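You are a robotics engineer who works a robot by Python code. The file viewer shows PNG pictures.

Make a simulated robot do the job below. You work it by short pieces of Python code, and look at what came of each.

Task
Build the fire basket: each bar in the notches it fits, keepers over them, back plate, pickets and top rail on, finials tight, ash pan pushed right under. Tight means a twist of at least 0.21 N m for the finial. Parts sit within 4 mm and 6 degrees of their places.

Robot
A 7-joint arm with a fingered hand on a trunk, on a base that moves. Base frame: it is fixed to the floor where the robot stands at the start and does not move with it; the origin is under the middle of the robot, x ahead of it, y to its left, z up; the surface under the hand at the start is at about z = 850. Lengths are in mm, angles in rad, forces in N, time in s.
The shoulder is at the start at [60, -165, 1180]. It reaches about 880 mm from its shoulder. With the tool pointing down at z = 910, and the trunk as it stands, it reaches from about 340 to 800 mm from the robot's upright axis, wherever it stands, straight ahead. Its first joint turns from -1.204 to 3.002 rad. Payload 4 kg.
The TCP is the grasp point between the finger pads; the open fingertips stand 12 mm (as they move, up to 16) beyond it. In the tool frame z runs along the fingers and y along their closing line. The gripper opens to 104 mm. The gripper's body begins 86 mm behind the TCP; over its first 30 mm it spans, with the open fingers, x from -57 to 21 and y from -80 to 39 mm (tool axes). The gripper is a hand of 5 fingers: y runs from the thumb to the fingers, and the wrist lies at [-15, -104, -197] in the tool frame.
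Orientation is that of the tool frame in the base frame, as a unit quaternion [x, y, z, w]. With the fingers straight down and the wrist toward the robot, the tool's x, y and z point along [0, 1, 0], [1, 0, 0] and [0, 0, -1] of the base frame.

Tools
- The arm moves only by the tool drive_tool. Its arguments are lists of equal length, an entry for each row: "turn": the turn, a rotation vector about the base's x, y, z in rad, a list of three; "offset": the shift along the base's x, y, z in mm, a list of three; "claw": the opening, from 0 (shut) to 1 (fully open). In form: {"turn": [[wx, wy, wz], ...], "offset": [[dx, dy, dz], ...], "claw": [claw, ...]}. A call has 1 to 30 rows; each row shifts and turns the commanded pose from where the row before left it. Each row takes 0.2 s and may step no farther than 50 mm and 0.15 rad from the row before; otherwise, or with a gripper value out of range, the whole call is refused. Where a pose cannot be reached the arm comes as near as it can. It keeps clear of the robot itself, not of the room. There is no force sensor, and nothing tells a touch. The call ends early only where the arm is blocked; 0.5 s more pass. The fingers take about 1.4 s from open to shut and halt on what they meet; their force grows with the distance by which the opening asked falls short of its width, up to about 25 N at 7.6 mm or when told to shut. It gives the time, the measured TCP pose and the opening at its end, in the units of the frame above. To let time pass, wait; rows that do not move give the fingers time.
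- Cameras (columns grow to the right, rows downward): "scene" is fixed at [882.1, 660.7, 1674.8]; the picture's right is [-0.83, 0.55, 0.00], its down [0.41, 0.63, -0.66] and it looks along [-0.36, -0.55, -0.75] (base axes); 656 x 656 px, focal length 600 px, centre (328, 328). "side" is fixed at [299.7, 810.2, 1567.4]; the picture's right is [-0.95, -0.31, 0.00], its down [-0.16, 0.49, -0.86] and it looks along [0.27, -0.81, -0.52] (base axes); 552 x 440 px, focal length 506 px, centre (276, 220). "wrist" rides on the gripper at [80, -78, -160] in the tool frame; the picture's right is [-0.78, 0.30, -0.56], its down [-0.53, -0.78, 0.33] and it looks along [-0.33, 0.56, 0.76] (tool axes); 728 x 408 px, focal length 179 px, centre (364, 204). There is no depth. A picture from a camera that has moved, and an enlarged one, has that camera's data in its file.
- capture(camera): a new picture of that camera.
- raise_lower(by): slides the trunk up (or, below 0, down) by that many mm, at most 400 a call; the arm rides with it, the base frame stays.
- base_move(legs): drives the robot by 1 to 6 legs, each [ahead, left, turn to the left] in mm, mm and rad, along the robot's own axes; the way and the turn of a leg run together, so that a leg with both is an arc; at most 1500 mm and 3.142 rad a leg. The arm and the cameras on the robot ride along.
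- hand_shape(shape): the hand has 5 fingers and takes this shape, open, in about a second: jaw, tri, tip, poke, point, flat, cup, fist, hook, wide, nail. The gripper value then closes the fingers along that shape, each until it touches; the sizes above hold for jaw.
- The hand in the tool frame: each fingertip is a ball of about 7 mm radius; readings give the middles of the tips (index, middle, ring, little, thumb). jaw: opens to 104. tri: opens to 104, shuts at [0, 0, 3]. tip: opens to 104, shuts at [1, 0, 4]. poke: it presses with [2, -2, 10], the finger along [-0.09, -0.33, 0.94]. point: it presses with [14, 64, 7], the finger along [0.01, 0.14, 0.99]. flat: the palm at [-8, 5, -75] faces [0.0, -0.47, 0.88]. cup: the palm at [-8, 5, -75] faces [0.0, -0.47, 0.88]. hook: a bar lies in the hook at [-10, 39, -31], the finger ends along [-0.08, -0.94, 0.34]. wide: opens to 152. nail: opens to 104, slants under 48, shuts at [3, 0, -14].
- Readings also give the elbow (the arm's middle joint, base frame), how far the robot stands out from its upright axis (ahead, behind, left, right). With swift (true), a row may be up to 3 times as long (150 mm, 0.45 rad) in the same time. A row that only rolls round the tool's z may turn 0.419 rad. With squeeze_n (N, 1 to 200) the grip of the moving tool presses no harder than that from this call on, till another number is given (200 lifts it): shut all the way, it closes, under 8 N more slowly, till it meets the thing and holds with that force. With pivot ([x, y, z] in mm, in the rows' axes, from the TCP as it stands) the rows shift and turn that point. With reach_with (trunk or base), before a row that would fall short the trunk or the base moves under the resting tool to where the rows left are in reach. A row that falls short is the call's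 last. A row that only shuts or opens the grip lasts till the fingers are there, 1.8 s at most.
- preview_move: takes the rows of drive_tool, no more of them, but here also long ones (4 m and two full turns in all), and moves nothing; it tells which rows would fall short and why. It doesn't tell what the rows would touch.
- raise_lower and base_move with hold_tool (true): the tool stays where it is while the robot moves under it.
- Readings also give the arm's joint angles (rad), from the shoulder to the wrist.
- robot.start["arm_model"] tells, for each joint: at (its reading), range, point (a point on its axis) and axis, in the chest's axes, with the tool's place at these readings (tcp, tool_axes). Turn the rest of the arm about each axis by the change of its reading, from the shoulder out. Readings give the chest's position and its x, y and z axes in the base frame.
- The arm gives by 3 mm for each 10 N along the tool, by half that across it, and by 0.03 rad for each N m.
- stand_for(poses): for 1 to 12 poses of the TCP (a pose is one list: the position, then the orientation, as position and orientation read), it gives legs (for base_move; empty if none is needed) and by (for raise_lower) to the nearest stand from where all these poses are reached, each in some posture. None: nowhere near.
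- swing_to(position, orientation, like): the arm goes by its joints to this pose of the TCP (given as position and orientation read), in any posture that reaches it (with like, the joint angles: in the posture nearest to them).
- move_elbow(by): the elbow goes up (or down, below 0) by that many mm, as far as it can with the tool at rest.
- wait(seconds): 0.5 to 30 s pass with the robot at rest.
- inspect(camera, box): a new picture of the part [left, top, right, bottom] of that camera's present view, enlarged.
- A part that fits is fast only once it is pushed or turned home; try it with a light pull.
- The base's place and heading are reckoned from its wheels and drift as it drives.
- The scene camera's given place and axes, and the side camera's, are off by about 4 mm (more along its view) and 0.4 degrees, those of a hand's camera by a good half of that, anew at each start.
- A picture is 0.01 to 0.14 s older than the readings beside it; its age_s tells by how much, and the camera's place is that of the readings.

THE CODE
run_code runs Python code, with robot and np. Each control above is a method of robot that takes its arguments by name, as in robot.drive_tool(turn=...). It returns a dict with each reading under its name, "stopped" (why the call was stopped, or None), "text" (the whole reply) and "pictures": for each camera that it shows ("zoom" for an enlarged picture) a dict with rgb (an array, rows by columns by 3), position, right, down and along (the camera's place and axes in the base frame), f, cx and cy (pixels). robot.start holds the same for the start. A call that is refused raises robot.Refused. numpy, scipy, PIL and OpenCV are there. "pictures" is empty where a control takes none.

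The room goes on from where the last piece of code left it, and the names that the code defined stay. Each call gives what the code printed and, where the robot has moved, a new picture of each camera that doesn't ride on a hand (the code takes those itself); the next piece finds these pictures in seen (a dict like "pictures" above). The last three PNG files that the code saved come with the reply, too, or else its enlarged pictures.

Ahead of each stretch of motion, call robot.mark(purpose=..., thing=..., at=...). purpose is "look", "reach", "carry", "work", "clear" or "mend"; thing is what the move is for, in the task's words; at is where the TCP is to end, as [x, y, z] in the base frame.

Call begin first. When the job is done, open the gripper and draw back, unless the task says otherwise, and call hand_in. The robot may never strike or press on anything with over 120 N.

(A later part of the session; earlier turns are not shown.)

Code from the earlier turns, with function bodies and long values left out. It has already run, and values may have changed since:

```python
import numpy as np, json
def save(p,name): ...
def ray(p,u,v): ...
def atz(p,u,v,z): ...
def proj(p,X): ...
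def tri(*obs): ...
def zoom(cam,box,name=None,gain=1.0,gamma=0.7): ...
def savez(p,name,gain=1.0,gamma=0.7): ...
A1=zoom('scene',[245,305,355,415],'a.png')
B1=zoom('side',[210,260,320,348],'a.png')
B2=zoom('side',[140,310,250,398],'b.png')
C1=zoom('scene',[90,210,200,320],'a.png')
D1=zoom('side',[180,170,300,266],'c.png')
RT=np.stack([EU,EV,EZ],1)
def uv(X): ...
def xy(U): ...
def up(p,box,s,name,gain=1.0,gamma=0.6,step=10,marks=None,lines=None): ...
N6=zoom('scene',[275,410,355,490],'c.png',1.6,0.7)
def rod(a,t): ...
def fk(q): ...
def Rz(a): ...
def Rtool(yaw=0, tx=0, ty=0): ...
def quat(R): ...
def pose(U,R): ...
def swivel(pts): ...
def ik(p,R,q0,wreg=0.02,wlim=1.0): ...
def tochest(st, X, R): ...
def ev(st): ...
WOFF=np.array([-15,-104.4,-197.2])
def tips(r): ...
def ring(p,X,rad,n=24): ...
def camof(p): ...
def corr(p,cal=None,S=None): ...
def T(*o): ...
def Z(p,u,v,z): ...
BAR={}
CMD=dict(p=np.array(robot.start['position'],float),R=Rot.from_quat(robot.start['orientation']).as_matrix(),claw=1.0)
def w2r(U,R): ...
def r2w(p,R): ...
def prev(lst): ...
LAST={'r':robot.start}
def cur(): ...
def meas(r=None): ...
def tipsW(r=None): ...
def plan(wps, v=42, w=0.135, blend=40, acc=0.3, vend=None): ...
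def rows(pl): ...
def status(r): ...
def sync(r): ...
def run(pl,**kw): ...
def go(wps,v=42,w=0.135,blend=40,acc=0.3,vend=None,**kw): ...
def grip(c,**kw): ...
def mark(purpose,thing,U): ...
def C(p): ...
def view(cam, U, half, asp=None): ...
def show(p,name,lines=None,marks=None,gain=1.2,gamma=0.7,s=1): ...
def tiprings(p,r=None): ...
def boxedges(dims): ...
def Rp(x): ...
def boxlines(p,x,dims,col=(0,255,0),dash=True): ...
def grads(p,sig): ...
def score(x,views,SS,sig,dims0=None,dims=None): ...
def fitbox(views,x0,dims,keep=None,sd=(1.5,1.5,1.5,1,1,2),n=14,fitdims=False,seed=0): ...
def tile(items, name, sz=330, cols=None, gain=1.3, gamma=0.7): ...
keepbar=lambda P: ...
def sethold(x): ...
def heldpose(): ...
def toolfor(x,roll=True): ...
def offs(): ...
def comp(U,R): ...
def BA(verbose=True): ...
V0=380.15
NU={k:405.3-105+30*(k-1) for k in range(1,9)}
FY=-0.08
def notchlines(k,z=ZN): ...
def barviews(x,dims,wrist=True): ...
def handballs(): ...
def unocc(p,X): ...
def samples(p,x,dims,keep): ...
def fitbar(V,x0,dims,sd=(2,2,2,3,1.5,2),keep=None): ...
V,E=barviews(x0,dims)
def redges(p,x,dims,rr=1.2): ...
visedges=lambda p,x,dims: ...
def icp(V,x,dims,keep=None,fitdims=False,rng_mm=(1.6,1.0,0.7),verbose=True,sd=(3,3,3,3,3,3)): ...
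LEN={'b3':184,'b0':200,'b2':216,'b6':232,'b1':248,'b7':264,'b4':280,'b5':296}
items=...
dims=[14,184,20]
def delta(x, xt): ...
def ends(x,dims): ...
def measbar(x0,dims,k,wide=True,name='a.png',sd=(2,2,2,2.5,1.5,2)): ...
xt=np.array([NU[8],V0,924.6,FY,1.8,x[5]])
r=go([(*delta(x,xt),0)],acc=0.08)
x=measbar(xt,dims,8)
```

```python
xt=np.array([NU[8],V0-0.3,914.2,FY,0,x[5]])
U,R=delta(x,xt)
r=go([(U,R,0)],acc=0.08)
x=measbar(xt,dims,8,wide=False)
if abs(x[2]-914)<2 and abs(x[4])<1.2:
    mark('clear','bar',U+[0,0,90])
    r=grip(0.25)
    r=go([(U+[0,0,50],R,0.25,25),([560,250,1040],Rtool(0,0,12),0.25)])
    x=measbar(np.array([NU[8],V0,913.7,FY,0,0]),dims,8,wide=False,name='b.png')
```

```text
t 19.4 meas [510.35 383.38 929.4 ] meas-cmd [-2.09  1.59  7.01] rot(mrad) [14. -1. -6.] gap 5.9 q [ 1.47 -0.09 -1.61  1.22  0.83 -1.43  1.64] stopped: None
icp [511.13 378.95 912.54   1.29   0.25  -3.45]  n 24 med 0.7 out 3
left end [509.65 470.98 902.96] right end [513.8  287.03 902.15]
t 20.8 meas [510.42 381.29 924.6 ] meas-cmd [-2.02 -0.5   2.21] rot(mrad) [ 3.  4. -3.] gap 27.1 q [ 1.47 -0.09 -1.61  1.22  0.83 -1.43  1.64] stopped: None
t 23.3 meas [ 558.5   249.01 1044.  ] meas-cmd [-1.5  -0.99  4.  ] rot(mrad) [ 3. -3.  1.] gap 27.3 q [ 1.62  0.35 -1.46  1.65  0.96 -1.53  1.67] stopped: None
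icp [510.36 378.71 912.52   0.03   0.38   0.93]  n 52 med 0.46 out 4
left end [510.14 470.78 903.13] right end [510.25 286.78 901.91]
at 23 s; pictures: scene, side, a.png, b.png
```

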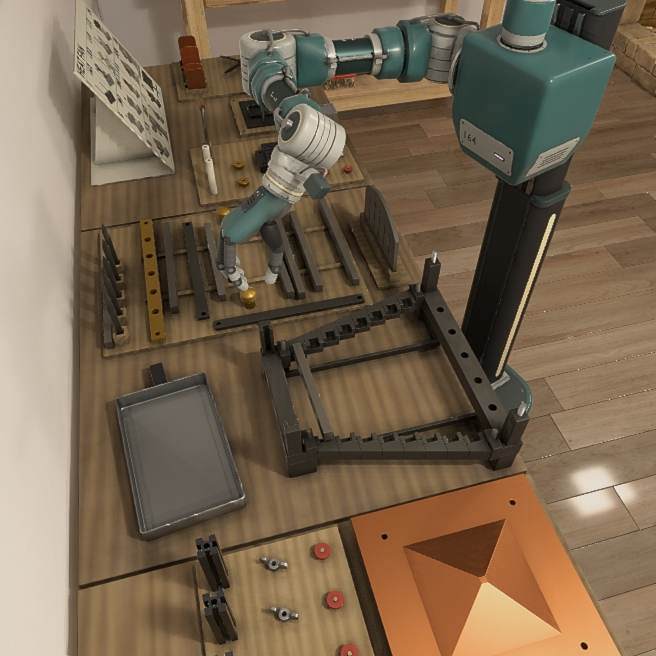

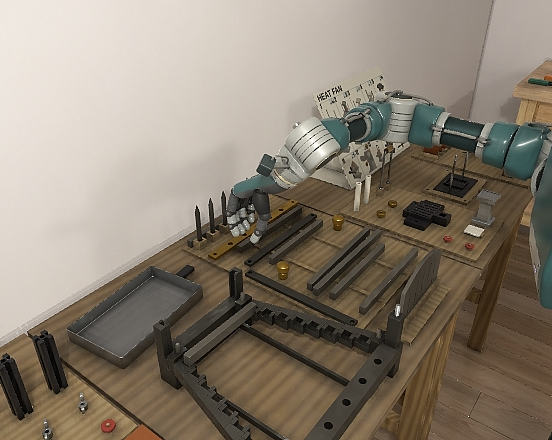

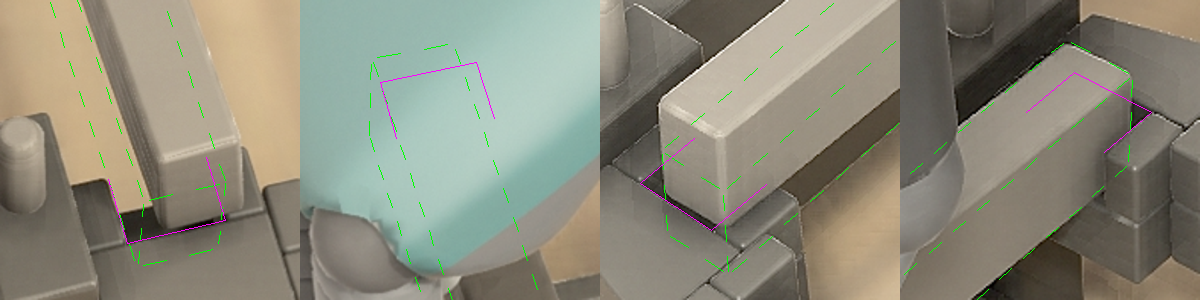

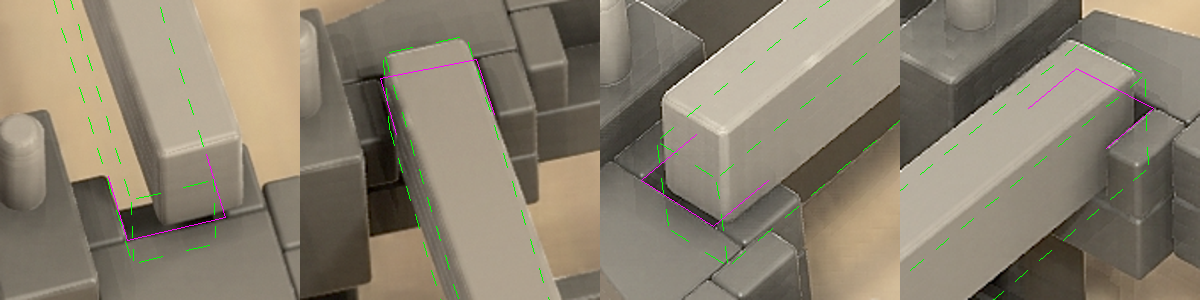

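```python
x=measbar(np.array([508.5,379.5,919.5,1.0,3.7,0]),dims,8,name='a.png')
print('rear bar',T((N6,105,378),(B2,87,214)),T((A1,93,258),(B1,98,180)), 'post top',T((N6,92,182),(B2,66,78)),T((N6,207,162),(B2,103,101)),T((N6,198,117),(B2,127,85)))
```

```text
fit [508.53 380.99 920.24   1.47   3.94  -1.17] score 115.1 of 146 others [(115.1, 0.0), (115.0, 0.1), (114.3, 0.2), (113.7, 0.5), (113.7, 0.5)]
icp [508.57 381.   920.59   1.59   4.1   -0.89]  n 145 med 0.48 out 2
left end [506.16 473.45 917.2 ] right end [511.25 289.99 904.03]
rear bar [568.29 482.5  915.06] [569.08 288.8  919.16] post top [567.31 482.48 978.53] [548.32 483.63 979.39] [547.7  474.14 979.14]
at 23 s; pictures: a.png
```

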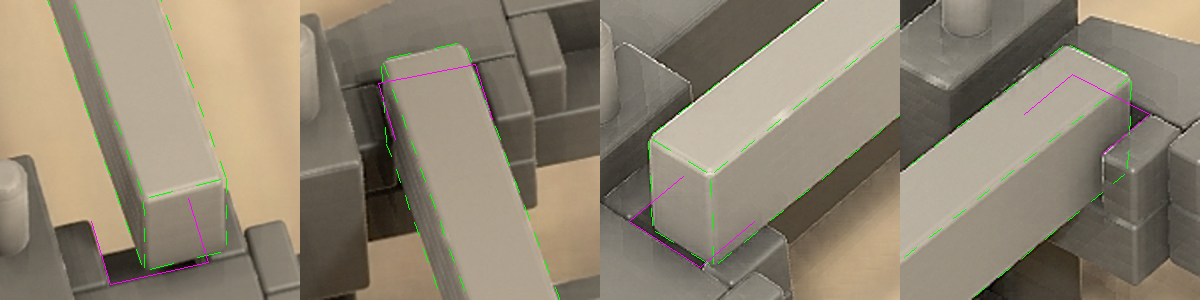

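```python
mark('mend','bar',[507.6,425,932])
r=robot.hand_shape(shape='tri');LAST['r']=r;CMD['claw']=1.0;status(r);print(r['fingertips'])
R4=Rtool(1.5,0,5)
r=go([([508.4,420,1000],R4,0.3,50),([508.4,425,945],R4,0.24,8),([508.4,425,930],R4,0.24)])
print(r['fingertips'])
r=grip(0.0,squeeze_n=12)
print(r['fingertips'],tipsW())
x=measbar(x,dims,8)
Vc=view('wrist',x[:3]+[0,45,0],100);show(Vc,'b.png',tiprings(Vc))
```

```text
t 24.2 meas [ 558.4   248.98 1042.5 ] meas-cmd [-1.6  -1.02  2.5 ] rot(mrad) [ 2. -2.  2.] gap 96.1 q [ 1.62  0.34 -1.46  1.65  0.96 -1.54  1.67] stopped: None
[[8.2, 55.7, 4.1], [-9.1, 57.6, 3.9], [-25.9, -7.5, -51.0], [-36.3, -8.6, -56.8], [0.7, -58.6, 2.2]]
t 27.1 meas [508.49 425.68 932.  ] meas-cmd [0.09 0.68 2.  ] rot(mrad) [ 2. -1. -2.] gap 23.3 q [ 1.49 -0.28 -1.61  0.96  0.86 -1.43  1.64] stopped: None
[[9.0, 17.9, 4.2], [-8.5, 20.1, 4.1], [-25.0, -6.9, -54.9], [-38.0, -8.0, -62.5], [0.0, -19.1, 3.7]]
t 28.1 meas [508.65 425.53 932.1 ] meas-cmd [0.25 0.53 2.1 ] rot(mrad) [ 2. -1. -2.] gap 8.6 q [ 1.49 -0.27 -1.61  0.96  0.86 -1.43  1.64] stopped: None
[[9.0, 11.7, 4.8], [-9.0, 11.0, 5.4], [-25.3, -6.1, -56.9], [-35.9, -7.6, -63.0], [0.1, -12.0, 3.2]] [[520.13 435.19 928.13]
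 [519.86 417.31 925.93]
 [503.23 395.14 986.53]
 [501.99 384.01 991.66]
 [496.65 425.62 928.91]]
fit [508.66 380.93 920.25   1.43   3.9   -1.14] score 58.6 of 79 others [(58.6, 0.0), (58.4, 0.2), (58.0, 0.7), (58.0, 0.7), (56.5, 0.6)]
icp [508.84 380.75 920.29   1.5    4.05  -0.89]  n 51 med 0.59 out 0
left end [506.58 473.2  916.81] right end [511.38 289.72 903.83]
at 28 s; pictures: scene, side, a.png, b.png
```

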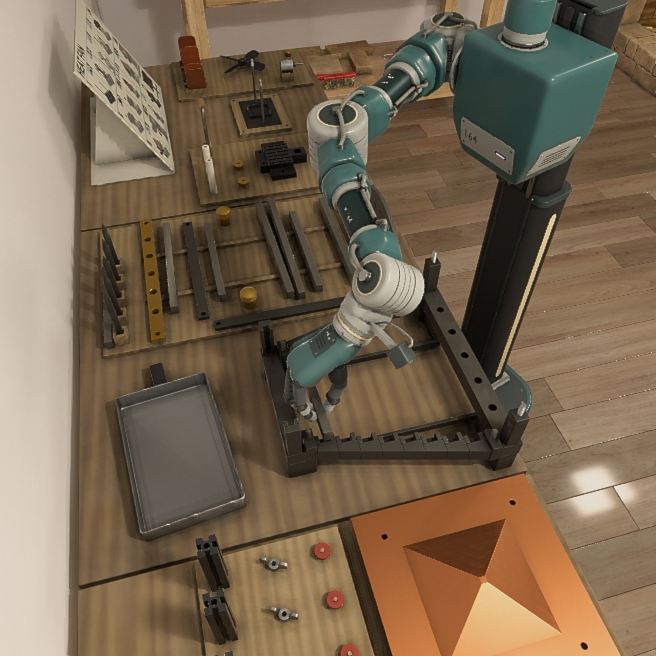

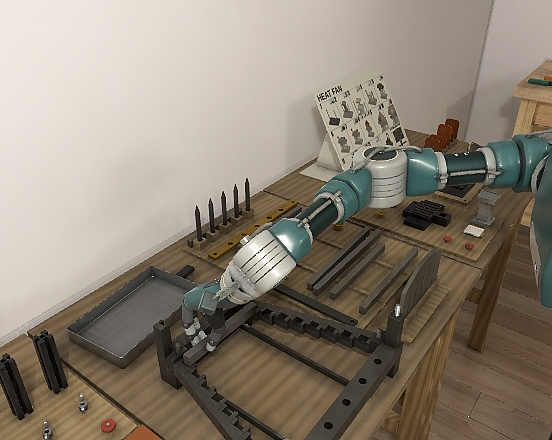

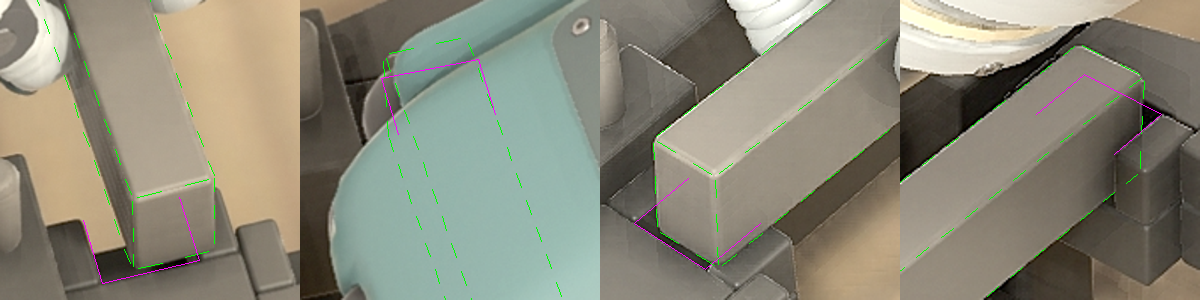

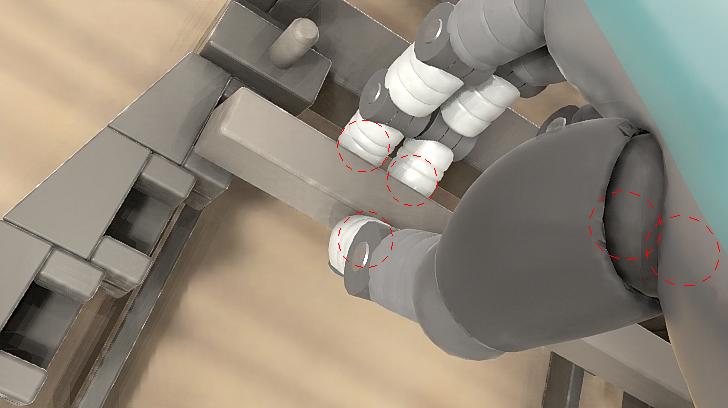

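```python
xt=np.array([510.6,378.8,919.0,0.0,3.3,x[5]])
U,R=delta(x,xt)
r=go([(U,R,0)],acc=0.06)
print(r['fingertips'])
x=measbar(xt,dims,8)
```

```text
t 29.6 meas [508.59 424.45 931.  ] meas-cmd [-2.73  1.29  2.87] rot(mrad) [ 5.  0. -2.] gap 7.9 q [ 1.49 -0.29 -1.61  0.94  0.86 -1.45  1.64] stopped: None
[[9.5, 10.8, 3.8], [-8.9, 11.1, 4.7], [-25.2, -5.0, -65.1], [-36.9, -6.1, -69.1], [0.1, -13.8, 3.8]]
fit [509.29 380.06 920.21   1.12   3.97   0.29] score 53.0 of 73 others [(53.0, 0.0), (53.0, 0.1), (50.3, 0.7), (50.3, 0.7), (49.9, 0.9)]
icp [509.47 379.7  920.22   1.26   4.01   1.51]  n 55 med 0.43 out 0
left end [507.18 472.14 916.68] right end [511.21 288.64 903.82]
at 30 s; pictures: scene, side, a.png
```

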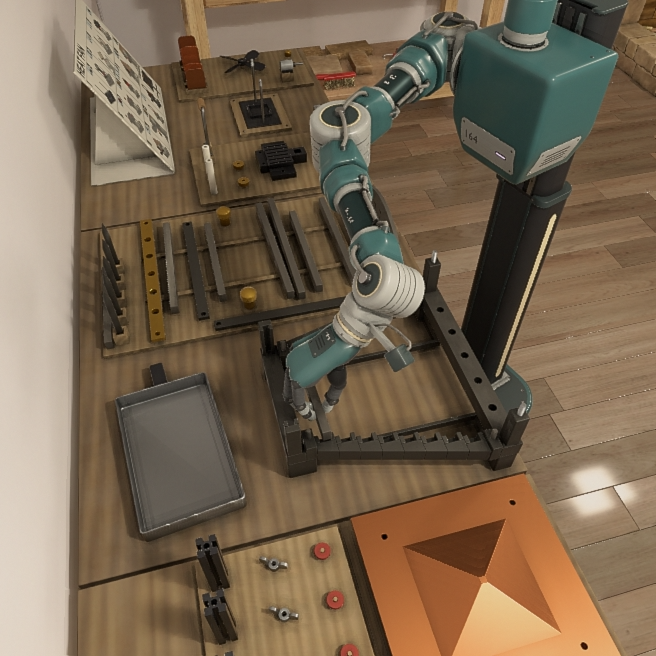

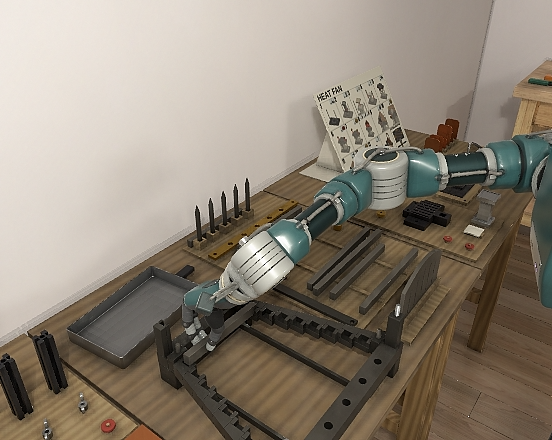

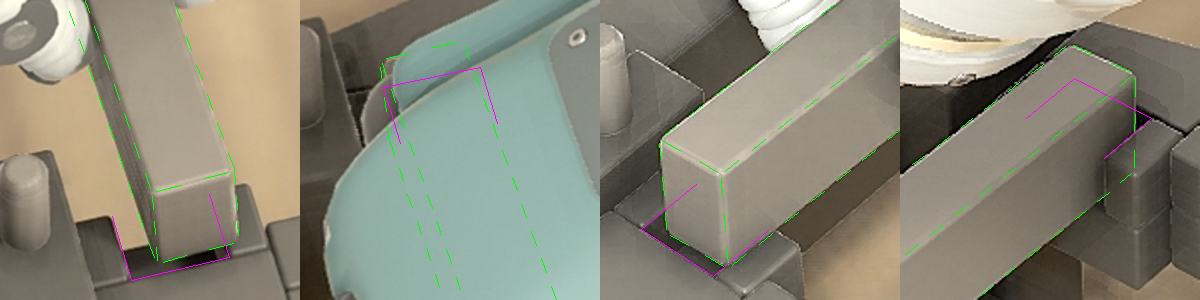

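```python
U,R=cur()
r=go([(U+[0.3,0,3.0],R,0)],acc=0.1)
print(r['fingertips'])
x=measbar(x+[1,0,0.3,-0.6,0.2,0],dims,8)
```

```text
t 31.1 meas [509.73 424.2  931.9 ] meas-cmd [-1.89  1.04  0.77] rot(mrad) [ 3.  1. -2.] gap 7.5 q [ 1.49 -0.29 -1.61  0.93  0.86 -1.45  1.64] stopped: None
[[9.5, 10.8, 3.8], [-8.9, 11.1, 4.7], [-25.2, -5.0, -65.1], [-37.3, -5.3, -69.4], [0.1, -13.8, 3.8]]
fit [510.07 379.19 920.63   0.08   4.06  -0.97] score 54.9 of 78 others [(54.9, 0.0), (54.9, 0.0), (54.9, 0.0), (54.8, 0.1), (53.5, 0.4)]
icp [510.41 378.98 920.31   0.31   4.45  -0.5 ]  n 54 med 0.48 out 2
left end [509.99 471.48 917.48] right end [510.99 288.04 903.19]
at 31 s; pictures: scene, side, a.png
```

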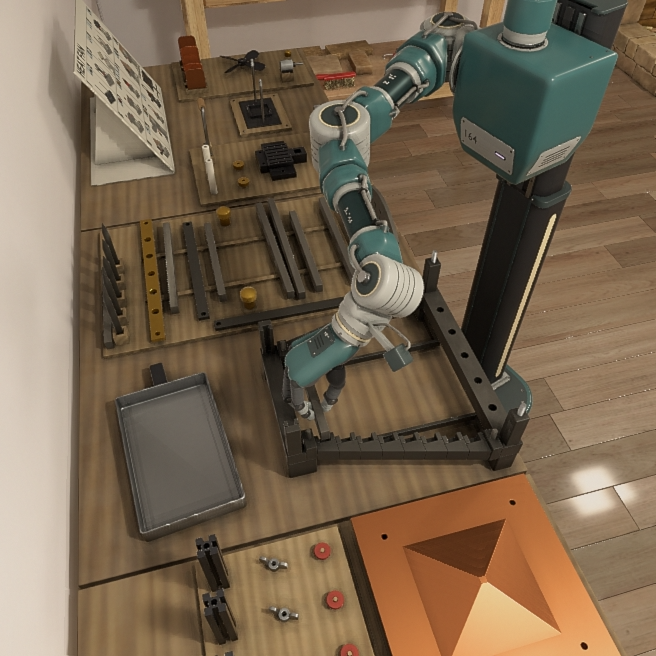

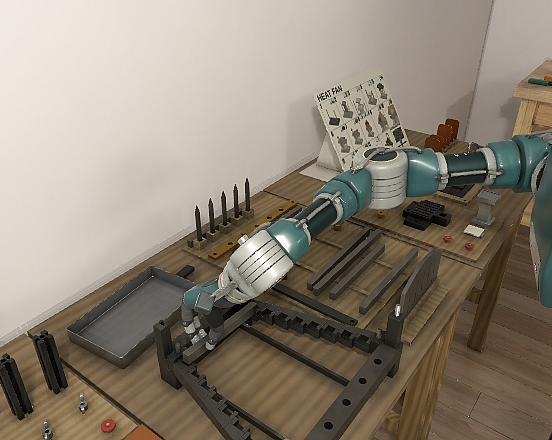

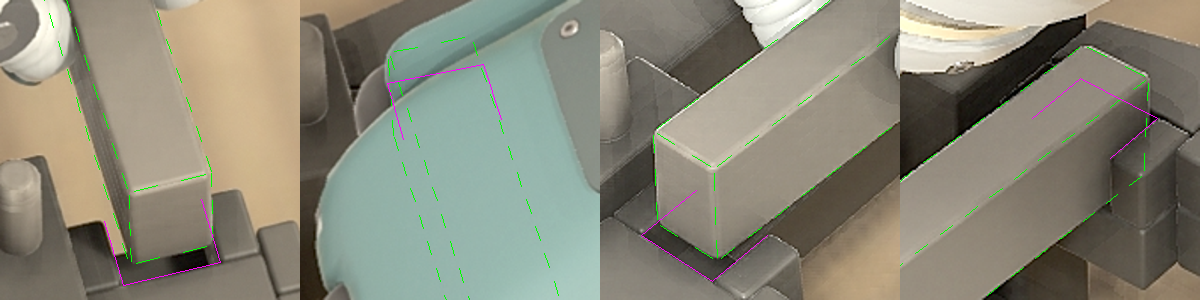

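```python
xt=np.array([510.6,379.4,915.0,0.1,0.9,x[5]])
U,R=delta(x,xt)
r=go([(U,R,0)],acc=0.08)
print(r['fingertips'])
x=measbar(xt+[0,0,2,0,1,0],dims,8,sd=(1,1,3,1,2,2))
```

```text
t 32.5 meas [510.84 424.99 924.6 ] meas-cmd [-1.14  0.83  1.54] rot(mrad) [ 6.  5. -1.] gap 7.4 q [ 1.48 -0.35 -1.62  0.83  0.87 -1.46  1.57] stopped: None
[[9.5, 10.8, 3.8], [-8.9, 11.1, 4.7], [-25.2, -5.0, -65.1], [-37.3, -5.3, -69.4], [0.1, -13.8, 3.8]]
fit [510.59 380.44 915.17  -0.59   0.35  -0.95] score 52.0 of 79 others [(51.8, 0.3), (51.8, 0.3), (51.8, 0.3), (50.3, 0.7), (43.9, 2.9)]
icp [510.64 380.31 915.13  -0.54   0.4   -1.53]  n 46 med 0.24 out 3
left end [511.78 472.37 905.78] right end [510.04 288.38 904.48]
at 33 s; pictures: scene, side, a.png
```

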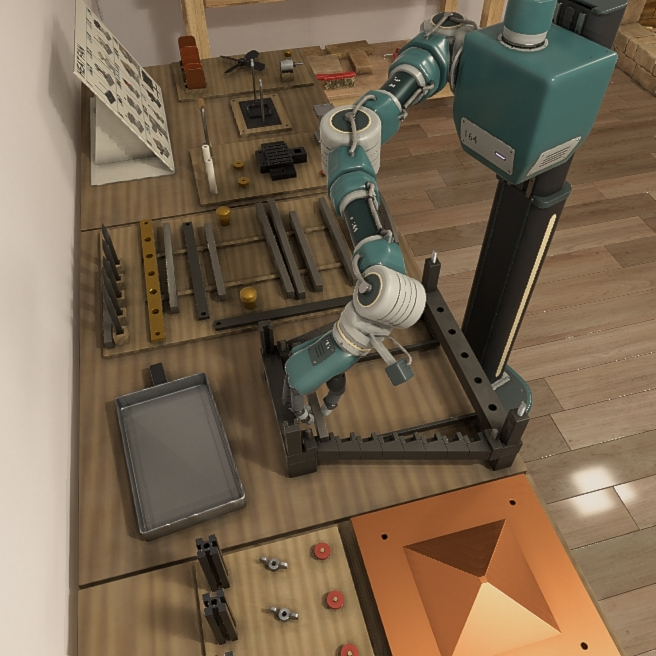

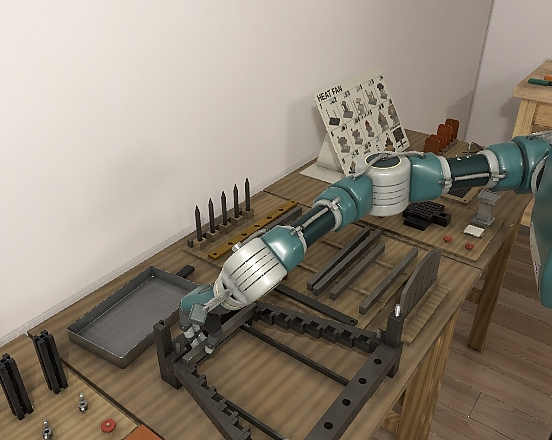

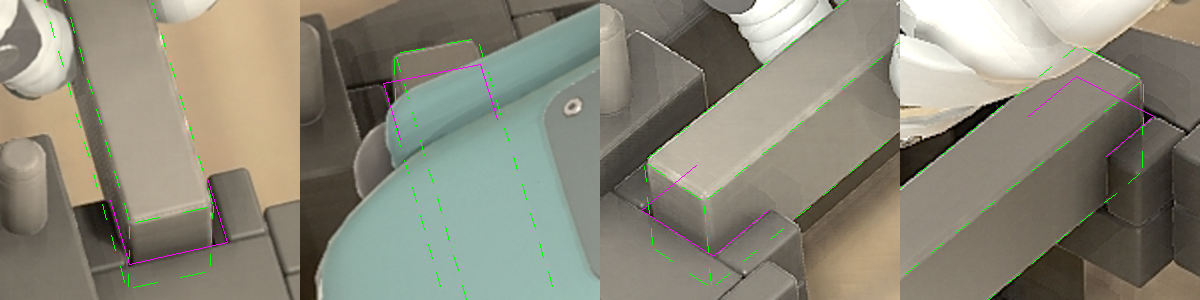

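```python
U,R=cur()
mark('clear','bar',U+[0,0,60])
r=grip(0.24,squeeze_n=200)
mark('reach','bar behind the pickets',[770,-70,1010])
Rd=Rtool(0,0,28)
r=go([(U+[0,-5,85],R,0.24,40),([640,150,1050],Rtool(0,0,18),0.24,100),([752,-70,1010],Rd,0.24)])
r=robot.hand_shape(shape='point');LAST['r']=r;status(r);print(r['text'])
x=measbar(np.array([NU[8],V0,913.7,FY,0,0]),dims,8,name='a.png')
U,R=meas()
Va=view('scene',U+[0,-20,20],130);Vb=view('side',U+[0,-20,20],150)
show(Va,'b.png',tiprings(Va));show(Vb,'c.png',tiprings(Vb),s=1.5)
```

```text
t 34.8 meas [510.36 424.83 924.7 ] meas-cmd [-1.61  0.67  1.64] rot(mrad) [ 6.  5. -1.] gap 25.5 q [ 1.48 -0.35 -1.62  0.83  0.87 -1.46  1.57] stopped: None
t 39.8 meas [ 750.93  -68.25 1010.1 ] meas-cmd [-1.07  1.75  0.1 ] rot(mrad) [ 2. -3.  1.] gap 25.5 q [ 1.37  1.04 -1.27  1.39  1.36 -0.89  0.84] stopped: None
t 41.4 meas [ 750.93  -68.25 1010.1 ] meas-cmd [-1.07  1.75  0.1 ] rot(mrad) [ 1. -1. -1.] gap 0.0 q [ 1.37  1.04 -1.27  1.39  1.36 -0.89  0.84] stopped: None
clock: 41.4
position: [690.2, -303.6, 1010.1]
orientation: [0.788, 0.566, 0.197, -0.141]
finger_gap: 0.0
shape: point
fingertips: [[13.7, 65.1, -0.1], [-10.2, -7.5, -56.3], [-24.9, -10.5, -56.1], [-37.1, -11.1, -62.2], [18.0, 32.9, -25.5]]
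joint angles: [1.368, 1.042, -1.271, 1.386, 1.36, -0.887, 0.84]
elbow: [243.1, -450.0, 1149.8]
trunk travel left (down, up): [-675.0, 235.0]
robot x, y, heading: [-0.4, -0.8, -0.001]
stands out: [765.0, 240.0, 240.0, 522.0]
chest position: [4.2, -5.6, 1181.2]
chest axes: [[1.0, 0.0, -0.0027], [0.0, 1.0, 0.0036], [0.0027, -0.0036, 1.0]]
fit [510.04 380.22 913.83  -0.22  -0.2   -1.14] score 104.6 of 140 others [(104.6, 0.0), (104.6, 0.0), (104.6, 0.0), (104.5, 0.0), (102.1, 0.4)]
icp [510.06 380.09 914.17  -0.16   0.03  -0.73]  n 134 med 0.47 out 2
left end [510.44 472.1  904.22] right end [509.93 288.1  904.12]
at 41 s; pictures: scene, side, a.png, b.png, c.png
```

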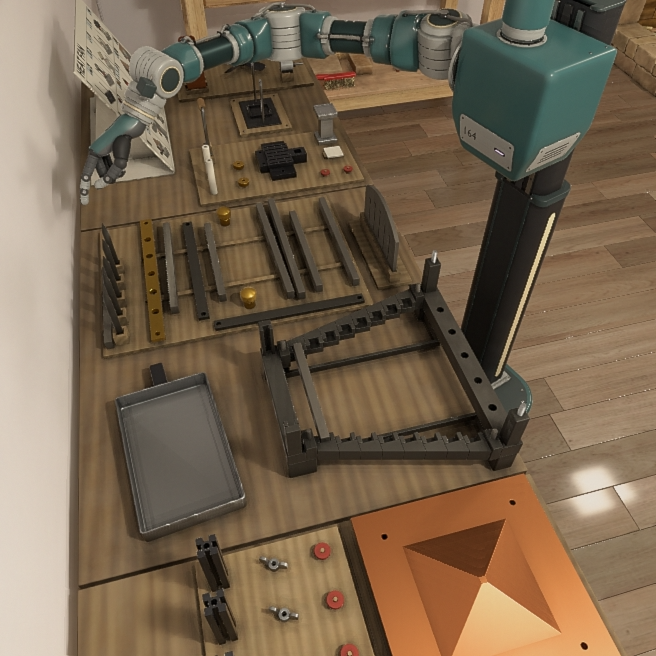

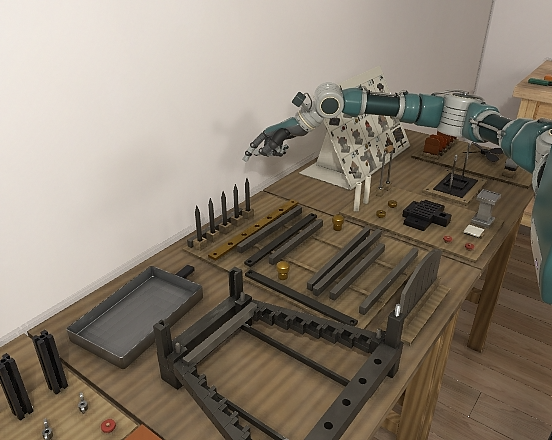

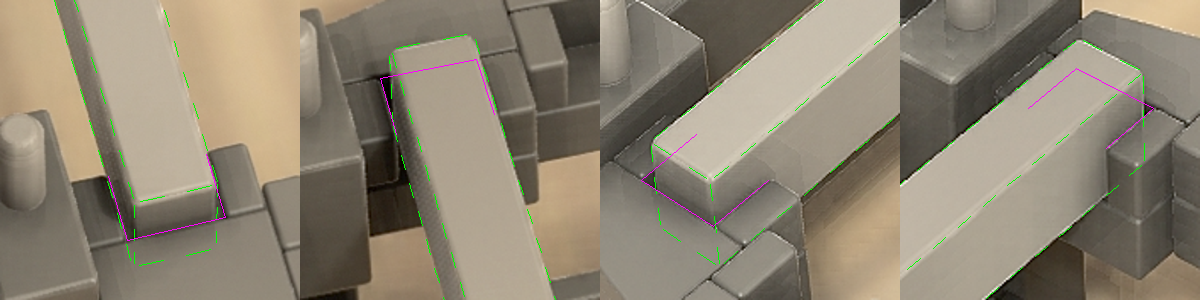

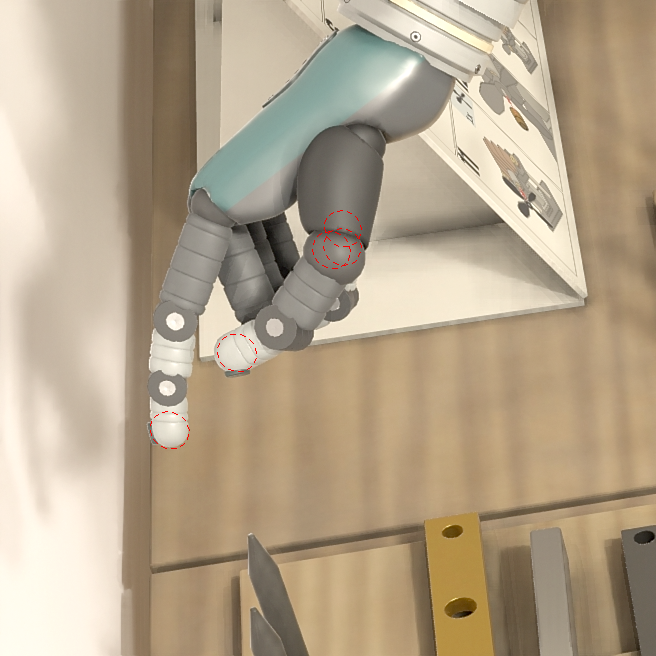

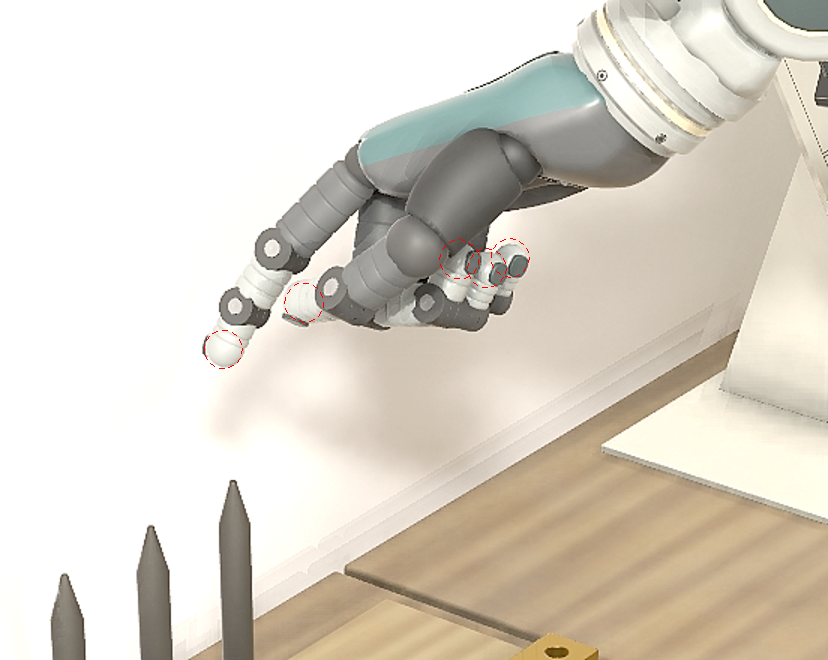

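```python
U,R=meas();Rt=RT.T@R
for n,a,b in [('tip',(170,430),(223,349)),('DIP',(167,388),(237,306)),('PIP',(176,321),(272,247)),('kn',(208,205),(360,168)),('thtip',(236,352),(303,302)),('thIP',(275,327),(330,287)),('thMCP',(338,258),(412,247)),('thbase',(345,150),(490,155)),('screw',(416,37),(601,75))]:
    X,e=tri((Va,*a),(Vb,b[0]/1.5,b[1]/1.5));print(n,Rt.T@(uv(X)-U),e)
d0=[14,200,20]
x1=np.array([818.4,63,867.7,0,0,0]);V1,E1_=barviews(x1,d0,False)
xb0=icp(V1,x1,d0,sd=(2,2,0.5,1,0.1,0.3));ends(xb0,d0)
tile([(V1[j],E1_[j],24,boxlines(V1[j],xb0,d0)) for j in range(4)],'a.png',sz=300,cols=4)
Wc=view('wrist',[818,-20,878],70);show(Wc,'b.png',boxlines(Wc,xb0,d0))
print('tray far',T((C1,62,128),(D1,378,96)))
```

```text
tip [14.27 64.86 -0.32] [0.01, 0.01]
DIP [ 18.24  61.25 -16.72] [0.28, 0.28]
PIP [ 21.15  51.3  -40.93] [0.26, 0.26]
kn [ 10.26  31.07 -78.72] [1.41, 1.41]
thtip [ 18.41  33.18 -25.77] [0.19, 0.19]
thIP [ 30.12  15.38 -33.9 ] [0.12, 0.12]
thMCP [ 29.64 -13.18 -55.58] [0.06, 0.06]
thbase [ 14.36 -23.53 -93.62] [0.38, 0.38]
screw [  14.93  -58.47 -130.06] [0.24, 0.24]
icp [818.25  63.45 868.06  -0.15   0.04  -0.04]  n 109 med 0.3 out 2
left end [818.53 163.45 858.13] right end [817.99 -36.55 858.  ]
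tray far [ 822.53 -131.83  889.04]
at 41 s; pictures: a.png, b.png
```

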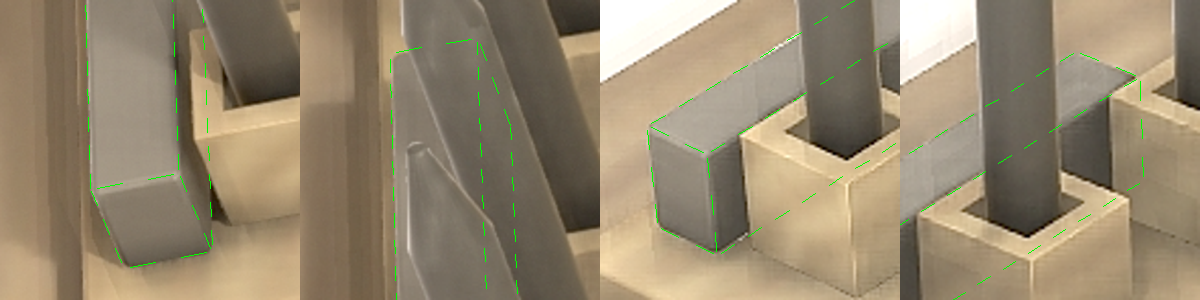

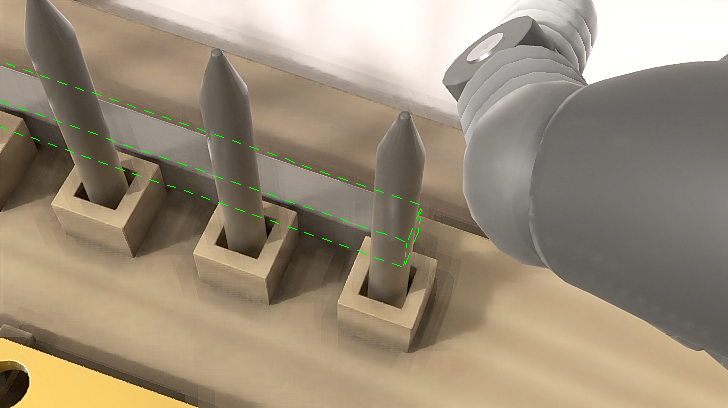

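```python
def chain(pts,rs,n=6):
    out=[]
    for i in range(len(pts)-1):
        for t in np.linspace(0,1,n): out.append(np.r_[np.array(pts[i])*(1-t)+np.array(pts[i+1])*t,rs[i]*(1-t)+rs[i+1]*t])
    return out
TIP=np.array([14,65,0.])
HP=chain([[13.5,63,-8],[12,61,-17],[12,51,-41],[10,31,-79]],[7,8.5,9.5,12])+chain([[18,33,-25.5],[21,15,-34],[22,-13,-55],[10,-24,-94]],[8,10,12,17])
for xx in(-10,-27,-43): HP+=chain([[xx,33,-76],[xx,28,-30],[xx,0,-28],[xx,-9,-56]],[12,11,10,8])
for xx in(8,-16,-42): HP+=chain([[xx,25,-85],[xx*0.6-5,-50,-125]],[15,22])
HP+=chain([[-15,-65,-145],[-15,-104,-197]],[42,50])+[np.array([80,-78,-160,25])]
HP=np.array(HP)
PK=np.array([[797.1,146.66-45.93*i] for i in range(5)])
def clear(tip,R):
    Rt=RT.T@R;X=tip+(HP[:,:3]-TIP)@Rt.T;r=HP[:,3];c={}
    d=np.linalg.norm(X[:,None,:2]-PK[None],axis=2).min(1);rad=np.interp(X[:,2],[955,976],[6.5,1]);dz=np.maximum(0,X[:,2]-976)
    c['picket']=(np.hypot(d-rad,dz)-r).min();c['wall']=(876-X[:,0]-r).min();c['tray']=(X[:,2]-r-858).min()
    c['rail']=(np.linalg.norm(np.maximum(0,np.abs(X-[734,3,865])-[12,170,7.5]),axis=1)-r).min()
    c['holder']=(np.linalg.norm(np.maximum(0,np.abs(X-[797,55,868])-[12,104,10]),axis=1)-r).min()
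    W=tip+Rt@(WOFF-TIP);c['reach']=652-np.linalg.norm(W-[113,-141,1181]);c['board']=(X[:,1]-r+340).min()
    return c
res=[]
for yaw in range(-10,91,5):
    for tx in range(-30,31,5):
        for ty in range(-20,51,5):
            c_=clear(np.array([818.3,-26,885]),Rtool(yaw,tx,ty));res.append((min(c_.values()),yaw,tx,ty,c_))
res.sort(key=lambda a:-a[0])
for a in res[:12]: print(a[1:4],{k:round(float(v)) for k,v in a[4].items()},(RT.T@Rtool(*a[1:4]))@[0.01,0.14,0.99])
```

```text
(-5, -25, -20) {'picket': 4, 'wall': 56, 'tray': 21, 'rail': 6, 'holder': 7, 'reach': 112, 'board': 265} [ 0.49 -0.37 -0.79]
(0, -15, -20) {'picket': 4, 'wall': 55, 'tray': 27, 'rail': 19, 'holder': 8, 'reach': 115, 'board': 260} [ 0.38 -0.33 -0.87]
(-10, -20, -15) {'picket': 4, 'wall': 55, 'tray': 26, 'rail': 12, 'holder': 8, 'reach': 108, 'board': 265} [ 0.41 -0.32 -0.85]
(-5, -10, -15) {'picket': 4, 'wall': 54, 'tray': 27, 'rail': 24, 'holder': 9, 'reach': 106, 'board': 260} [ 0.28 -0.27 -0.92]
(-5, -20, -20) {'picket': 4, 'wall': 55, 'tray': 27, 'rail': 13, 'holder': 7, 'reach': 110, 'board': 264} [ 0.42 -0.37 -0.83]
(0, -10, -20) {'picket': 4, 'wall': 54, 'tray': 27, 'rail': 25, 'holder': 8, 'reach': 108, 'board': 260} [ 0.3  -0.33 -0.9 ]
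(-10, -15, -15) {'picket': 4, 'wall': 54, 'tray': 27, 'rail': 18, 'holder': 8, 'reach': 104, 'board': 265} [ 0.33 -0.31 -0.89]
(-10, -25, -15) {'picket': 4, 'wall': 55, 'tray': 20, 'rail': 5, 'holder': 7, 'reach': 110, 'board': 265} [ 0.48 -0.34 -0.81]
(5, -10, -20) {'picket': 3, 'wall': 54, 'tray': 27, 'rail': 25, 'holder': 8, 'reach': 115, 'board': 254} [ 0.33 -0.3  -0.9 ]
(0, -20, -20) {'picket': 3, 'wall': 55, 'tray': 27, 'rail': 13, 'holder': 7, 'reach': 120, 'board': 260} [ 0.45 -0.33 -0.83]
(-5, -15, -15) {'picket': 3, 'wall': 55, 'tray': 27, 'rail': 18, 'holder': 8, 'reach': 114, 'board': 260} [ 0.36 -0.28 -0.89]
(40, -15, 20) {'picket': 3, 'wall': 29, 'tray': 7, 'rail': 33, 'holder': 9, 'reach': 16, 'board': 57} [ 0.06  0.51 -0.86]
at 41 s; pictures: none, as the robot has not moved
```

```python
res=[]
for yaw in range(10,91,5):
    for tx in range(-30,31,5):
        for ty in range(-10,51,5):
            R_=Rtool(yaw,tx,ty);cs=[clear(np.array([819,-28-s,885]),R_) for s in(0,8,16,30)]
            c_={k:min(c[k] for c in cs) for k in cs[0]};res.append((min(c_.values()),yaw,tx,ty,c_))
res.sort(key=lambda a:-a[0])
for a in res[:14]: print(a[1:4],{k:round(float(v)) for k,v in a[4].items()},(RT.T@Rtool(*a[1:4]))@[0.01,0.14,0.99])
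```

```text
(40, -15, 20) {'picket': 5, 'wall': 28, 'tray': 7, 'rail': 34, 'holder': 9, 'reach': 10, 'board': 25} [ 0.06  0.51 -0.86]
(45, -15, 15) {'picket': 4, 'wall': 25, 'tray': 12, 'rail': 35, 'holder': 10, 'reach': 6, 'board': 27} [ 0.08  0.46 -0.88]
(45, -10, 15) {'picket': 4, 'wall': 22, 'tray': 18, 'rail': 41, 'holder': 10, 'reach': 4, 'board': 36} [ 0.03  0.4  -0.91]
(40, -10, 20) {'picket': 3, 'wall': 25, 'tray': 12, 'rail': 36, 'holder': 10, 'reach': 7, 'board': 33} [ 0.01  0.46 -0.89]
(45, -20, 15) {'picket': 3, 'wall': 28, 'tray': 6, 'rail': 28, 'holder': 9, 'reach': 7, 'board': 20} [ 0.14  0.51 -0.85]
(35, -10, 25) {'picket': 3, 'wall': 29, 'tray': 7, 'rail': 31, 'holder': 10, 'reach': 11, 'board': 30} [-0.01  0.52 -0.86]
(50, -15, 10) {'picket': 3, 'wall': 23, 'tray': 17, 'rail': 36, 'holder': 10, 'reach': 4, 'board': 29} [ 0.11  0.41 -0.9 ]
(35, -15, 20) {'picket': 3, 'wall': 36, 'tray': 7, 'rail': 28, 'holder': 9, 'reach': 28, 'board': 35} [ 0.11  0.5  -0.86]
(50, -20, 10) {'picket': 3, 'wall': 25, 'tray': 11, 'rail': 29, 'holder': 9, 'reach': 4, 'board': 20} [ 0.16  0.47 -0.87]
(40, -15, 15) {'picket': 2, 'wall': 32, 'tray': 12, 'rail': 33, 'holder': 9, 'reach': 25, 'board': 36} [ 0.12  0.45 -0.88]
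(50, -25, 10) {'picket': 2, 'wall': 26, 'tray': 6, 'rail': 21, 'holder': 9, 'reach': 2, 'board': 13} [ 0.21  0.53 -0.82]
(40, -5, 20) {'picket': 2, 'wall': 22, 'tray': 18, 'rail': 40, 'holder': 10, 'reach': 2, 'board': 41} [-0.05  0.41 -0.91]
(40, -10, 15) {'picket': 2, 'wall': 29, 'tray': 18, 'rail': 36, 'holder': 10, 'reach': 21, 'board': 44} [ 0.06  0.4  -0.91]
(45, -10, 10) {'picket': 2, 'wall': 26, 'tray': 23, 'rail': 40, 'holder': 10, 'reach': 19, 'board': 47} [ 0.09  0.35 -0.93]
at 41 s; pictures: none, as the robot has not moved
```

```python
def tipw(t,R): return np.array(t,float)-(RT.T@R)@TIP
Rg=Rtool(41,-11,18)
wps=[(tipw([819,-62,960],Rtool(30,-8,21)),Rtool(30,-8,21),None,25),(tipw([819,-46,908],Rg),Rg,None,15),(tipw([819,-28.5,889],Rg),Rg,None)]
pl=plan(wps,v=25,acc=0.2)
for U,R,_ in pl:
    c_=clear(U+(RT.T@R)@TIP,R);print(U+(RT.T@R)@TIP,{k:round(float(v)) for k,v in c_.items()})
r=prev([(p[0],p[1]) for p in pl])
```

```text
[ 817.27  -57.67 1015.21] {'picket': 48, 'wall': 54, 'tray': 145, 'rail': 131, 'holder': 138, 'reach': 115, 'board': 112}
[ 817.98  -57.77 1011.27] {'picket': 45, 'wall': 53, 'tray': 141, 'rail': 127, 'holder': 134, 'reach': 111, 'board': 107}
[ 818.93  -57.99 1004.7 ] {'picket': 40, 'wall': 52, 'tray': 134, 'rail': 120, 'holder': 127, 'reach': 104, 'board': 98}
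[819.82 -58.43 995.43] {'picket': 35, 'wall': 51, 'tray': 124, 'rail': 111, 'holder': 118, 'reach': 94, 'board': 87}
[820.24 -59.27 983.33] {'picket': 29, 'wall': 50, 'tray': 111, 'rail': 102, 'holder': 107, 'reach': 80, 'board': 72}
[819.85 -60.41 969.15] {'picket': 27, 'wall': 44, 'tray': 97, 'rail': 92, 'holder': 93, 'reach': 63, 'board': 57}
[819.32 -58.37 951.12] {'picket': 21, 'wall': 36, 'tray': 80, 'rail': 80, 'holder': 75, 'reach': 46, 'board': 49}
[819.21 -53.65 933.69] {'picket': 16, 'wall': 32, 'tray': 62, 'rail': 68, 'holder': 57, 'reach': 34, 'board': 47}
[819.14 -49.09 918.88] {'picket': 13, 'wall': 28, 'tray': 47, 'rail': 57, 'holder': 42, 'reach': 25, 'board': 46}
[819.04 -43.51 907.11] {'picket': 10, 'wall': 26, 'tray': 36, 'rail': 49, 'holder': 30, 'reach': 19, 'board': 49}
[819.   -37.48 898.81] {'picket': 8, 'wall': 26, 'tray': 27, 'rail': 44, 'holder': 22, 'reach': 16, 'board': 55}
[819.   -32.56 893.4 ] {'picket': 7, 'wall': 26, 'tray': 22, 'rail': 41, 'holder': 17, 'reach': 16, 'board': 60}
[819.   -29.55 890.15] {'picket': 5, 'wall': 26, 'tray': 19, 'rail': 39, 'holder': 14, 'reach': 16, 'board': 63}
[819.  -28.5 889. ] {'picket': 4, 'wall': 26, 'tray': 17, 'rail': 39, 'holder': 13, 'reach': 15, 'board': 64}
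every row is in reach
fingertips at the last pose, as now bent (base frame): [[767.0, -287.0, 892.0], [709.0, -354.0, 922.0], [712.0, -368.0, 917.0], [716.0, -381.0, 919.0], [735.0, -305.0, 910.0]]
at 41 s; pictures: scene, side
```

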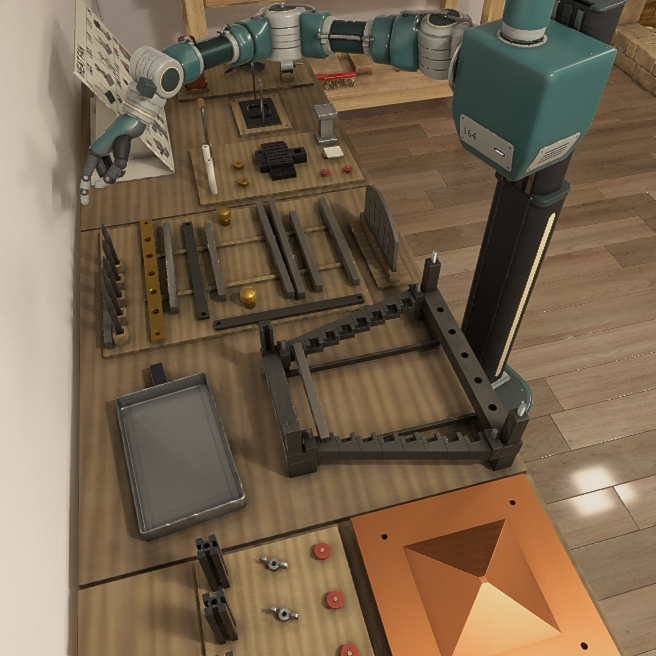

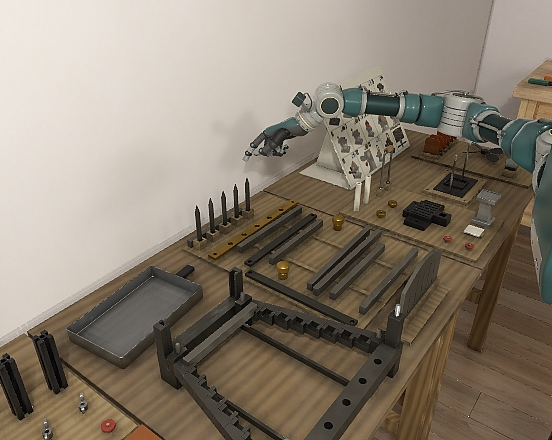

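```python
CMD['claw']=1.0
mark('reach','bar behind the pickets',tipw([819,-28.5,885],Rg))
r=go(wps,v=25,acc=0.2)
print(tipsW())
Va=view('scene',[815,-40,905],70);Vb=view('side',[815,-40,905],80);Vc=view('wrist',[815,-35,890],80)
for p,n in [(Va,'a.png'),(Vb,'b.png'),(Vc,'c.png')]: show(p,n,tiprings(p)+boxlines(p,xb0,d0))
print(proj(Va,xy(tipsW()[0])),proj(Vb,xy(tipsW()[0])))
```

```text
t 44.7 meas [779.69 -79.48 873.3 ] meas-cmd [-0.51  0.38  0.95] rot(mrad) [ 2.  0. -0.] gap 0.0 q [ 1.12  0.74 -1.02  0.68  1.98 -0.95 -0.75] stopped: None
[[ 816.6   -29.74  889.68]
 [ 785.25 -110.68  921.53]
 [ 792.46 -124.59  922.07]
 [ 801.2  -134.76  921.88]
 [ 792.26  -57.76  910.88]]
[339.63 387.82] [260.67 257.21]
at 45 s; pictures: scene, side, a.png, b.png, c.png
```

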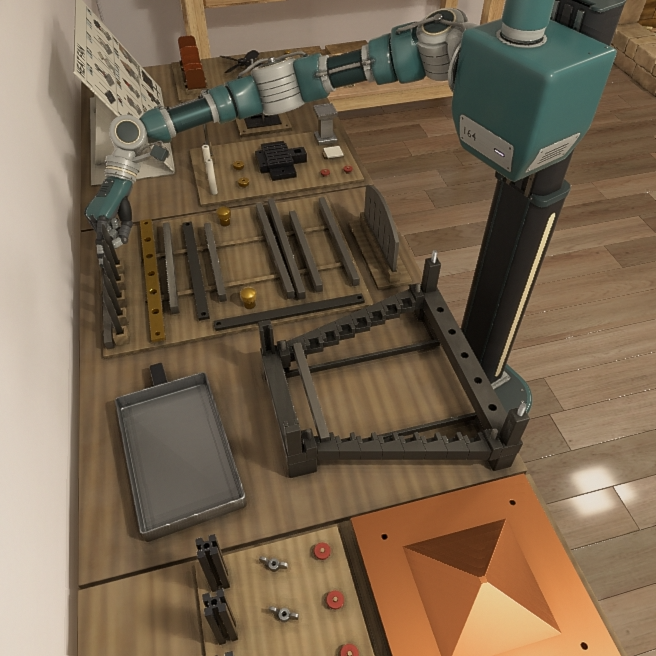

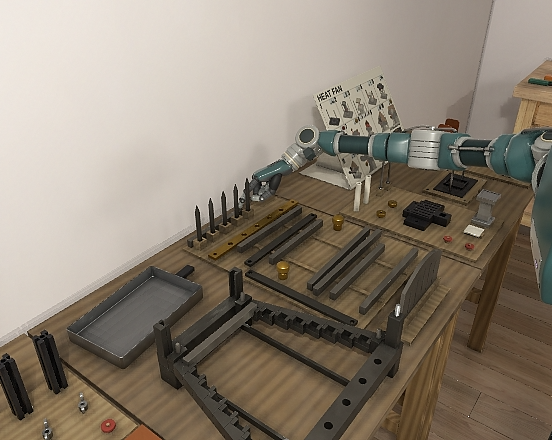

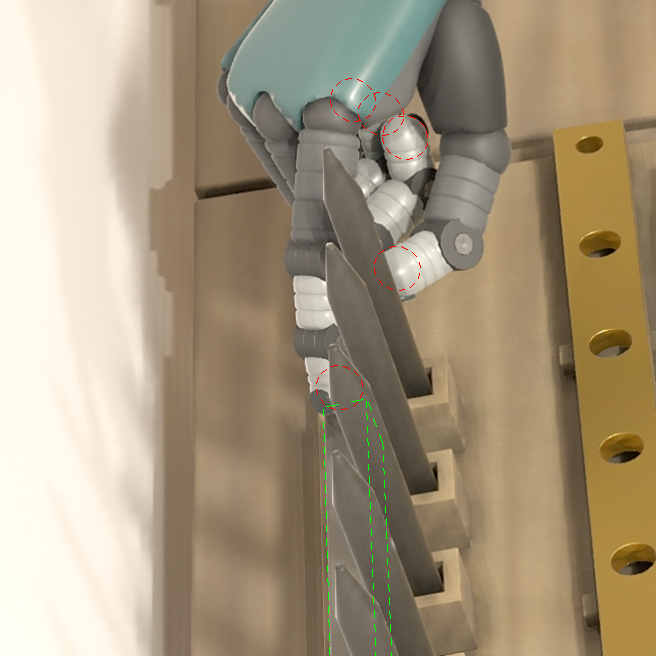

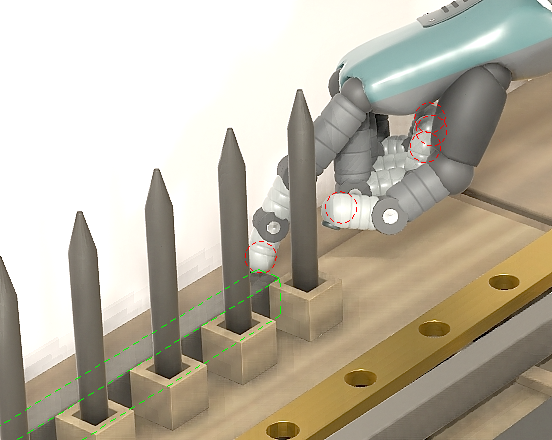

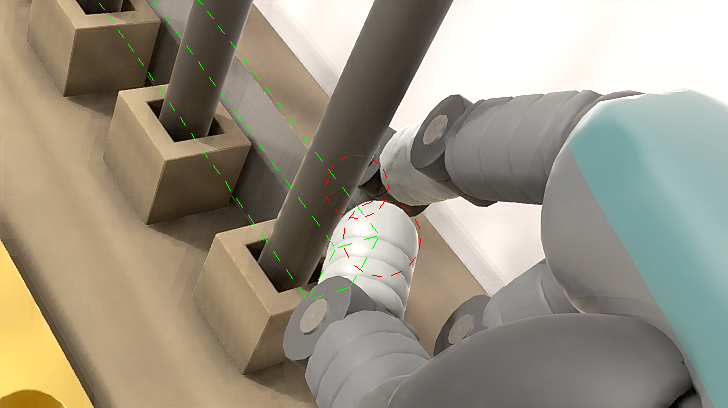

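```python
mark('work','bar behind the pickets',tipw([819.5,-162,880],Rtool(15,-5,12)))
r=go([(tipw([819.3,-26.5,887],Rg),Rg,None,2),(tipw([819.3,-26.5,880],Rg),Rg,None)],acc=0.12)
print(tipsW()[0],r['fingertips'][0])
Rg2=Rtool(36,-10,16)
r=go([(tipw([819.5,-66,880],Rg2),Rg2,None)],v=10,acc=0.3)
print(tipsW()[0],r['fingertips'][0])
Va=view('scene',[815,30,885],130);Vb=view('side',[815,30,885],150)
for p,n in [(Va,'a.png'),(Vb,'b.png')]: show(p,n,tiprings(p)+boxlines(p,xb0+[0,-39.5,0,0,0,0],d0))
```

```text
t 46.0 meas [780.45 -77.96 865.3 ] meas-cmd [-0.05 -0.1   1.95] rot(mrad) [ 6. -5. -2.] gap 0.0 q [ 1.11  0.73 -1.    0.66  1.98 -0.95 -0.78] stopped: None
[818.79 -27.78 883.41] [13.9, 64.2, -1.2]
t 48.1 meas [ 774.7  -114.28  866.  ] meas-cmd [-1.46 -0.16  1.09] rot(mrad) [-2. -2.  5.] gap 96.0 q [ 1.09  0.85 -1.08  0.82  1.97 -0.84 -0.64] stopped: None
[814.78 -67.8  880.97] [14.4, 61.5, -0.4]
at 48 s; pictures: scene, side, a.png, b.png
```

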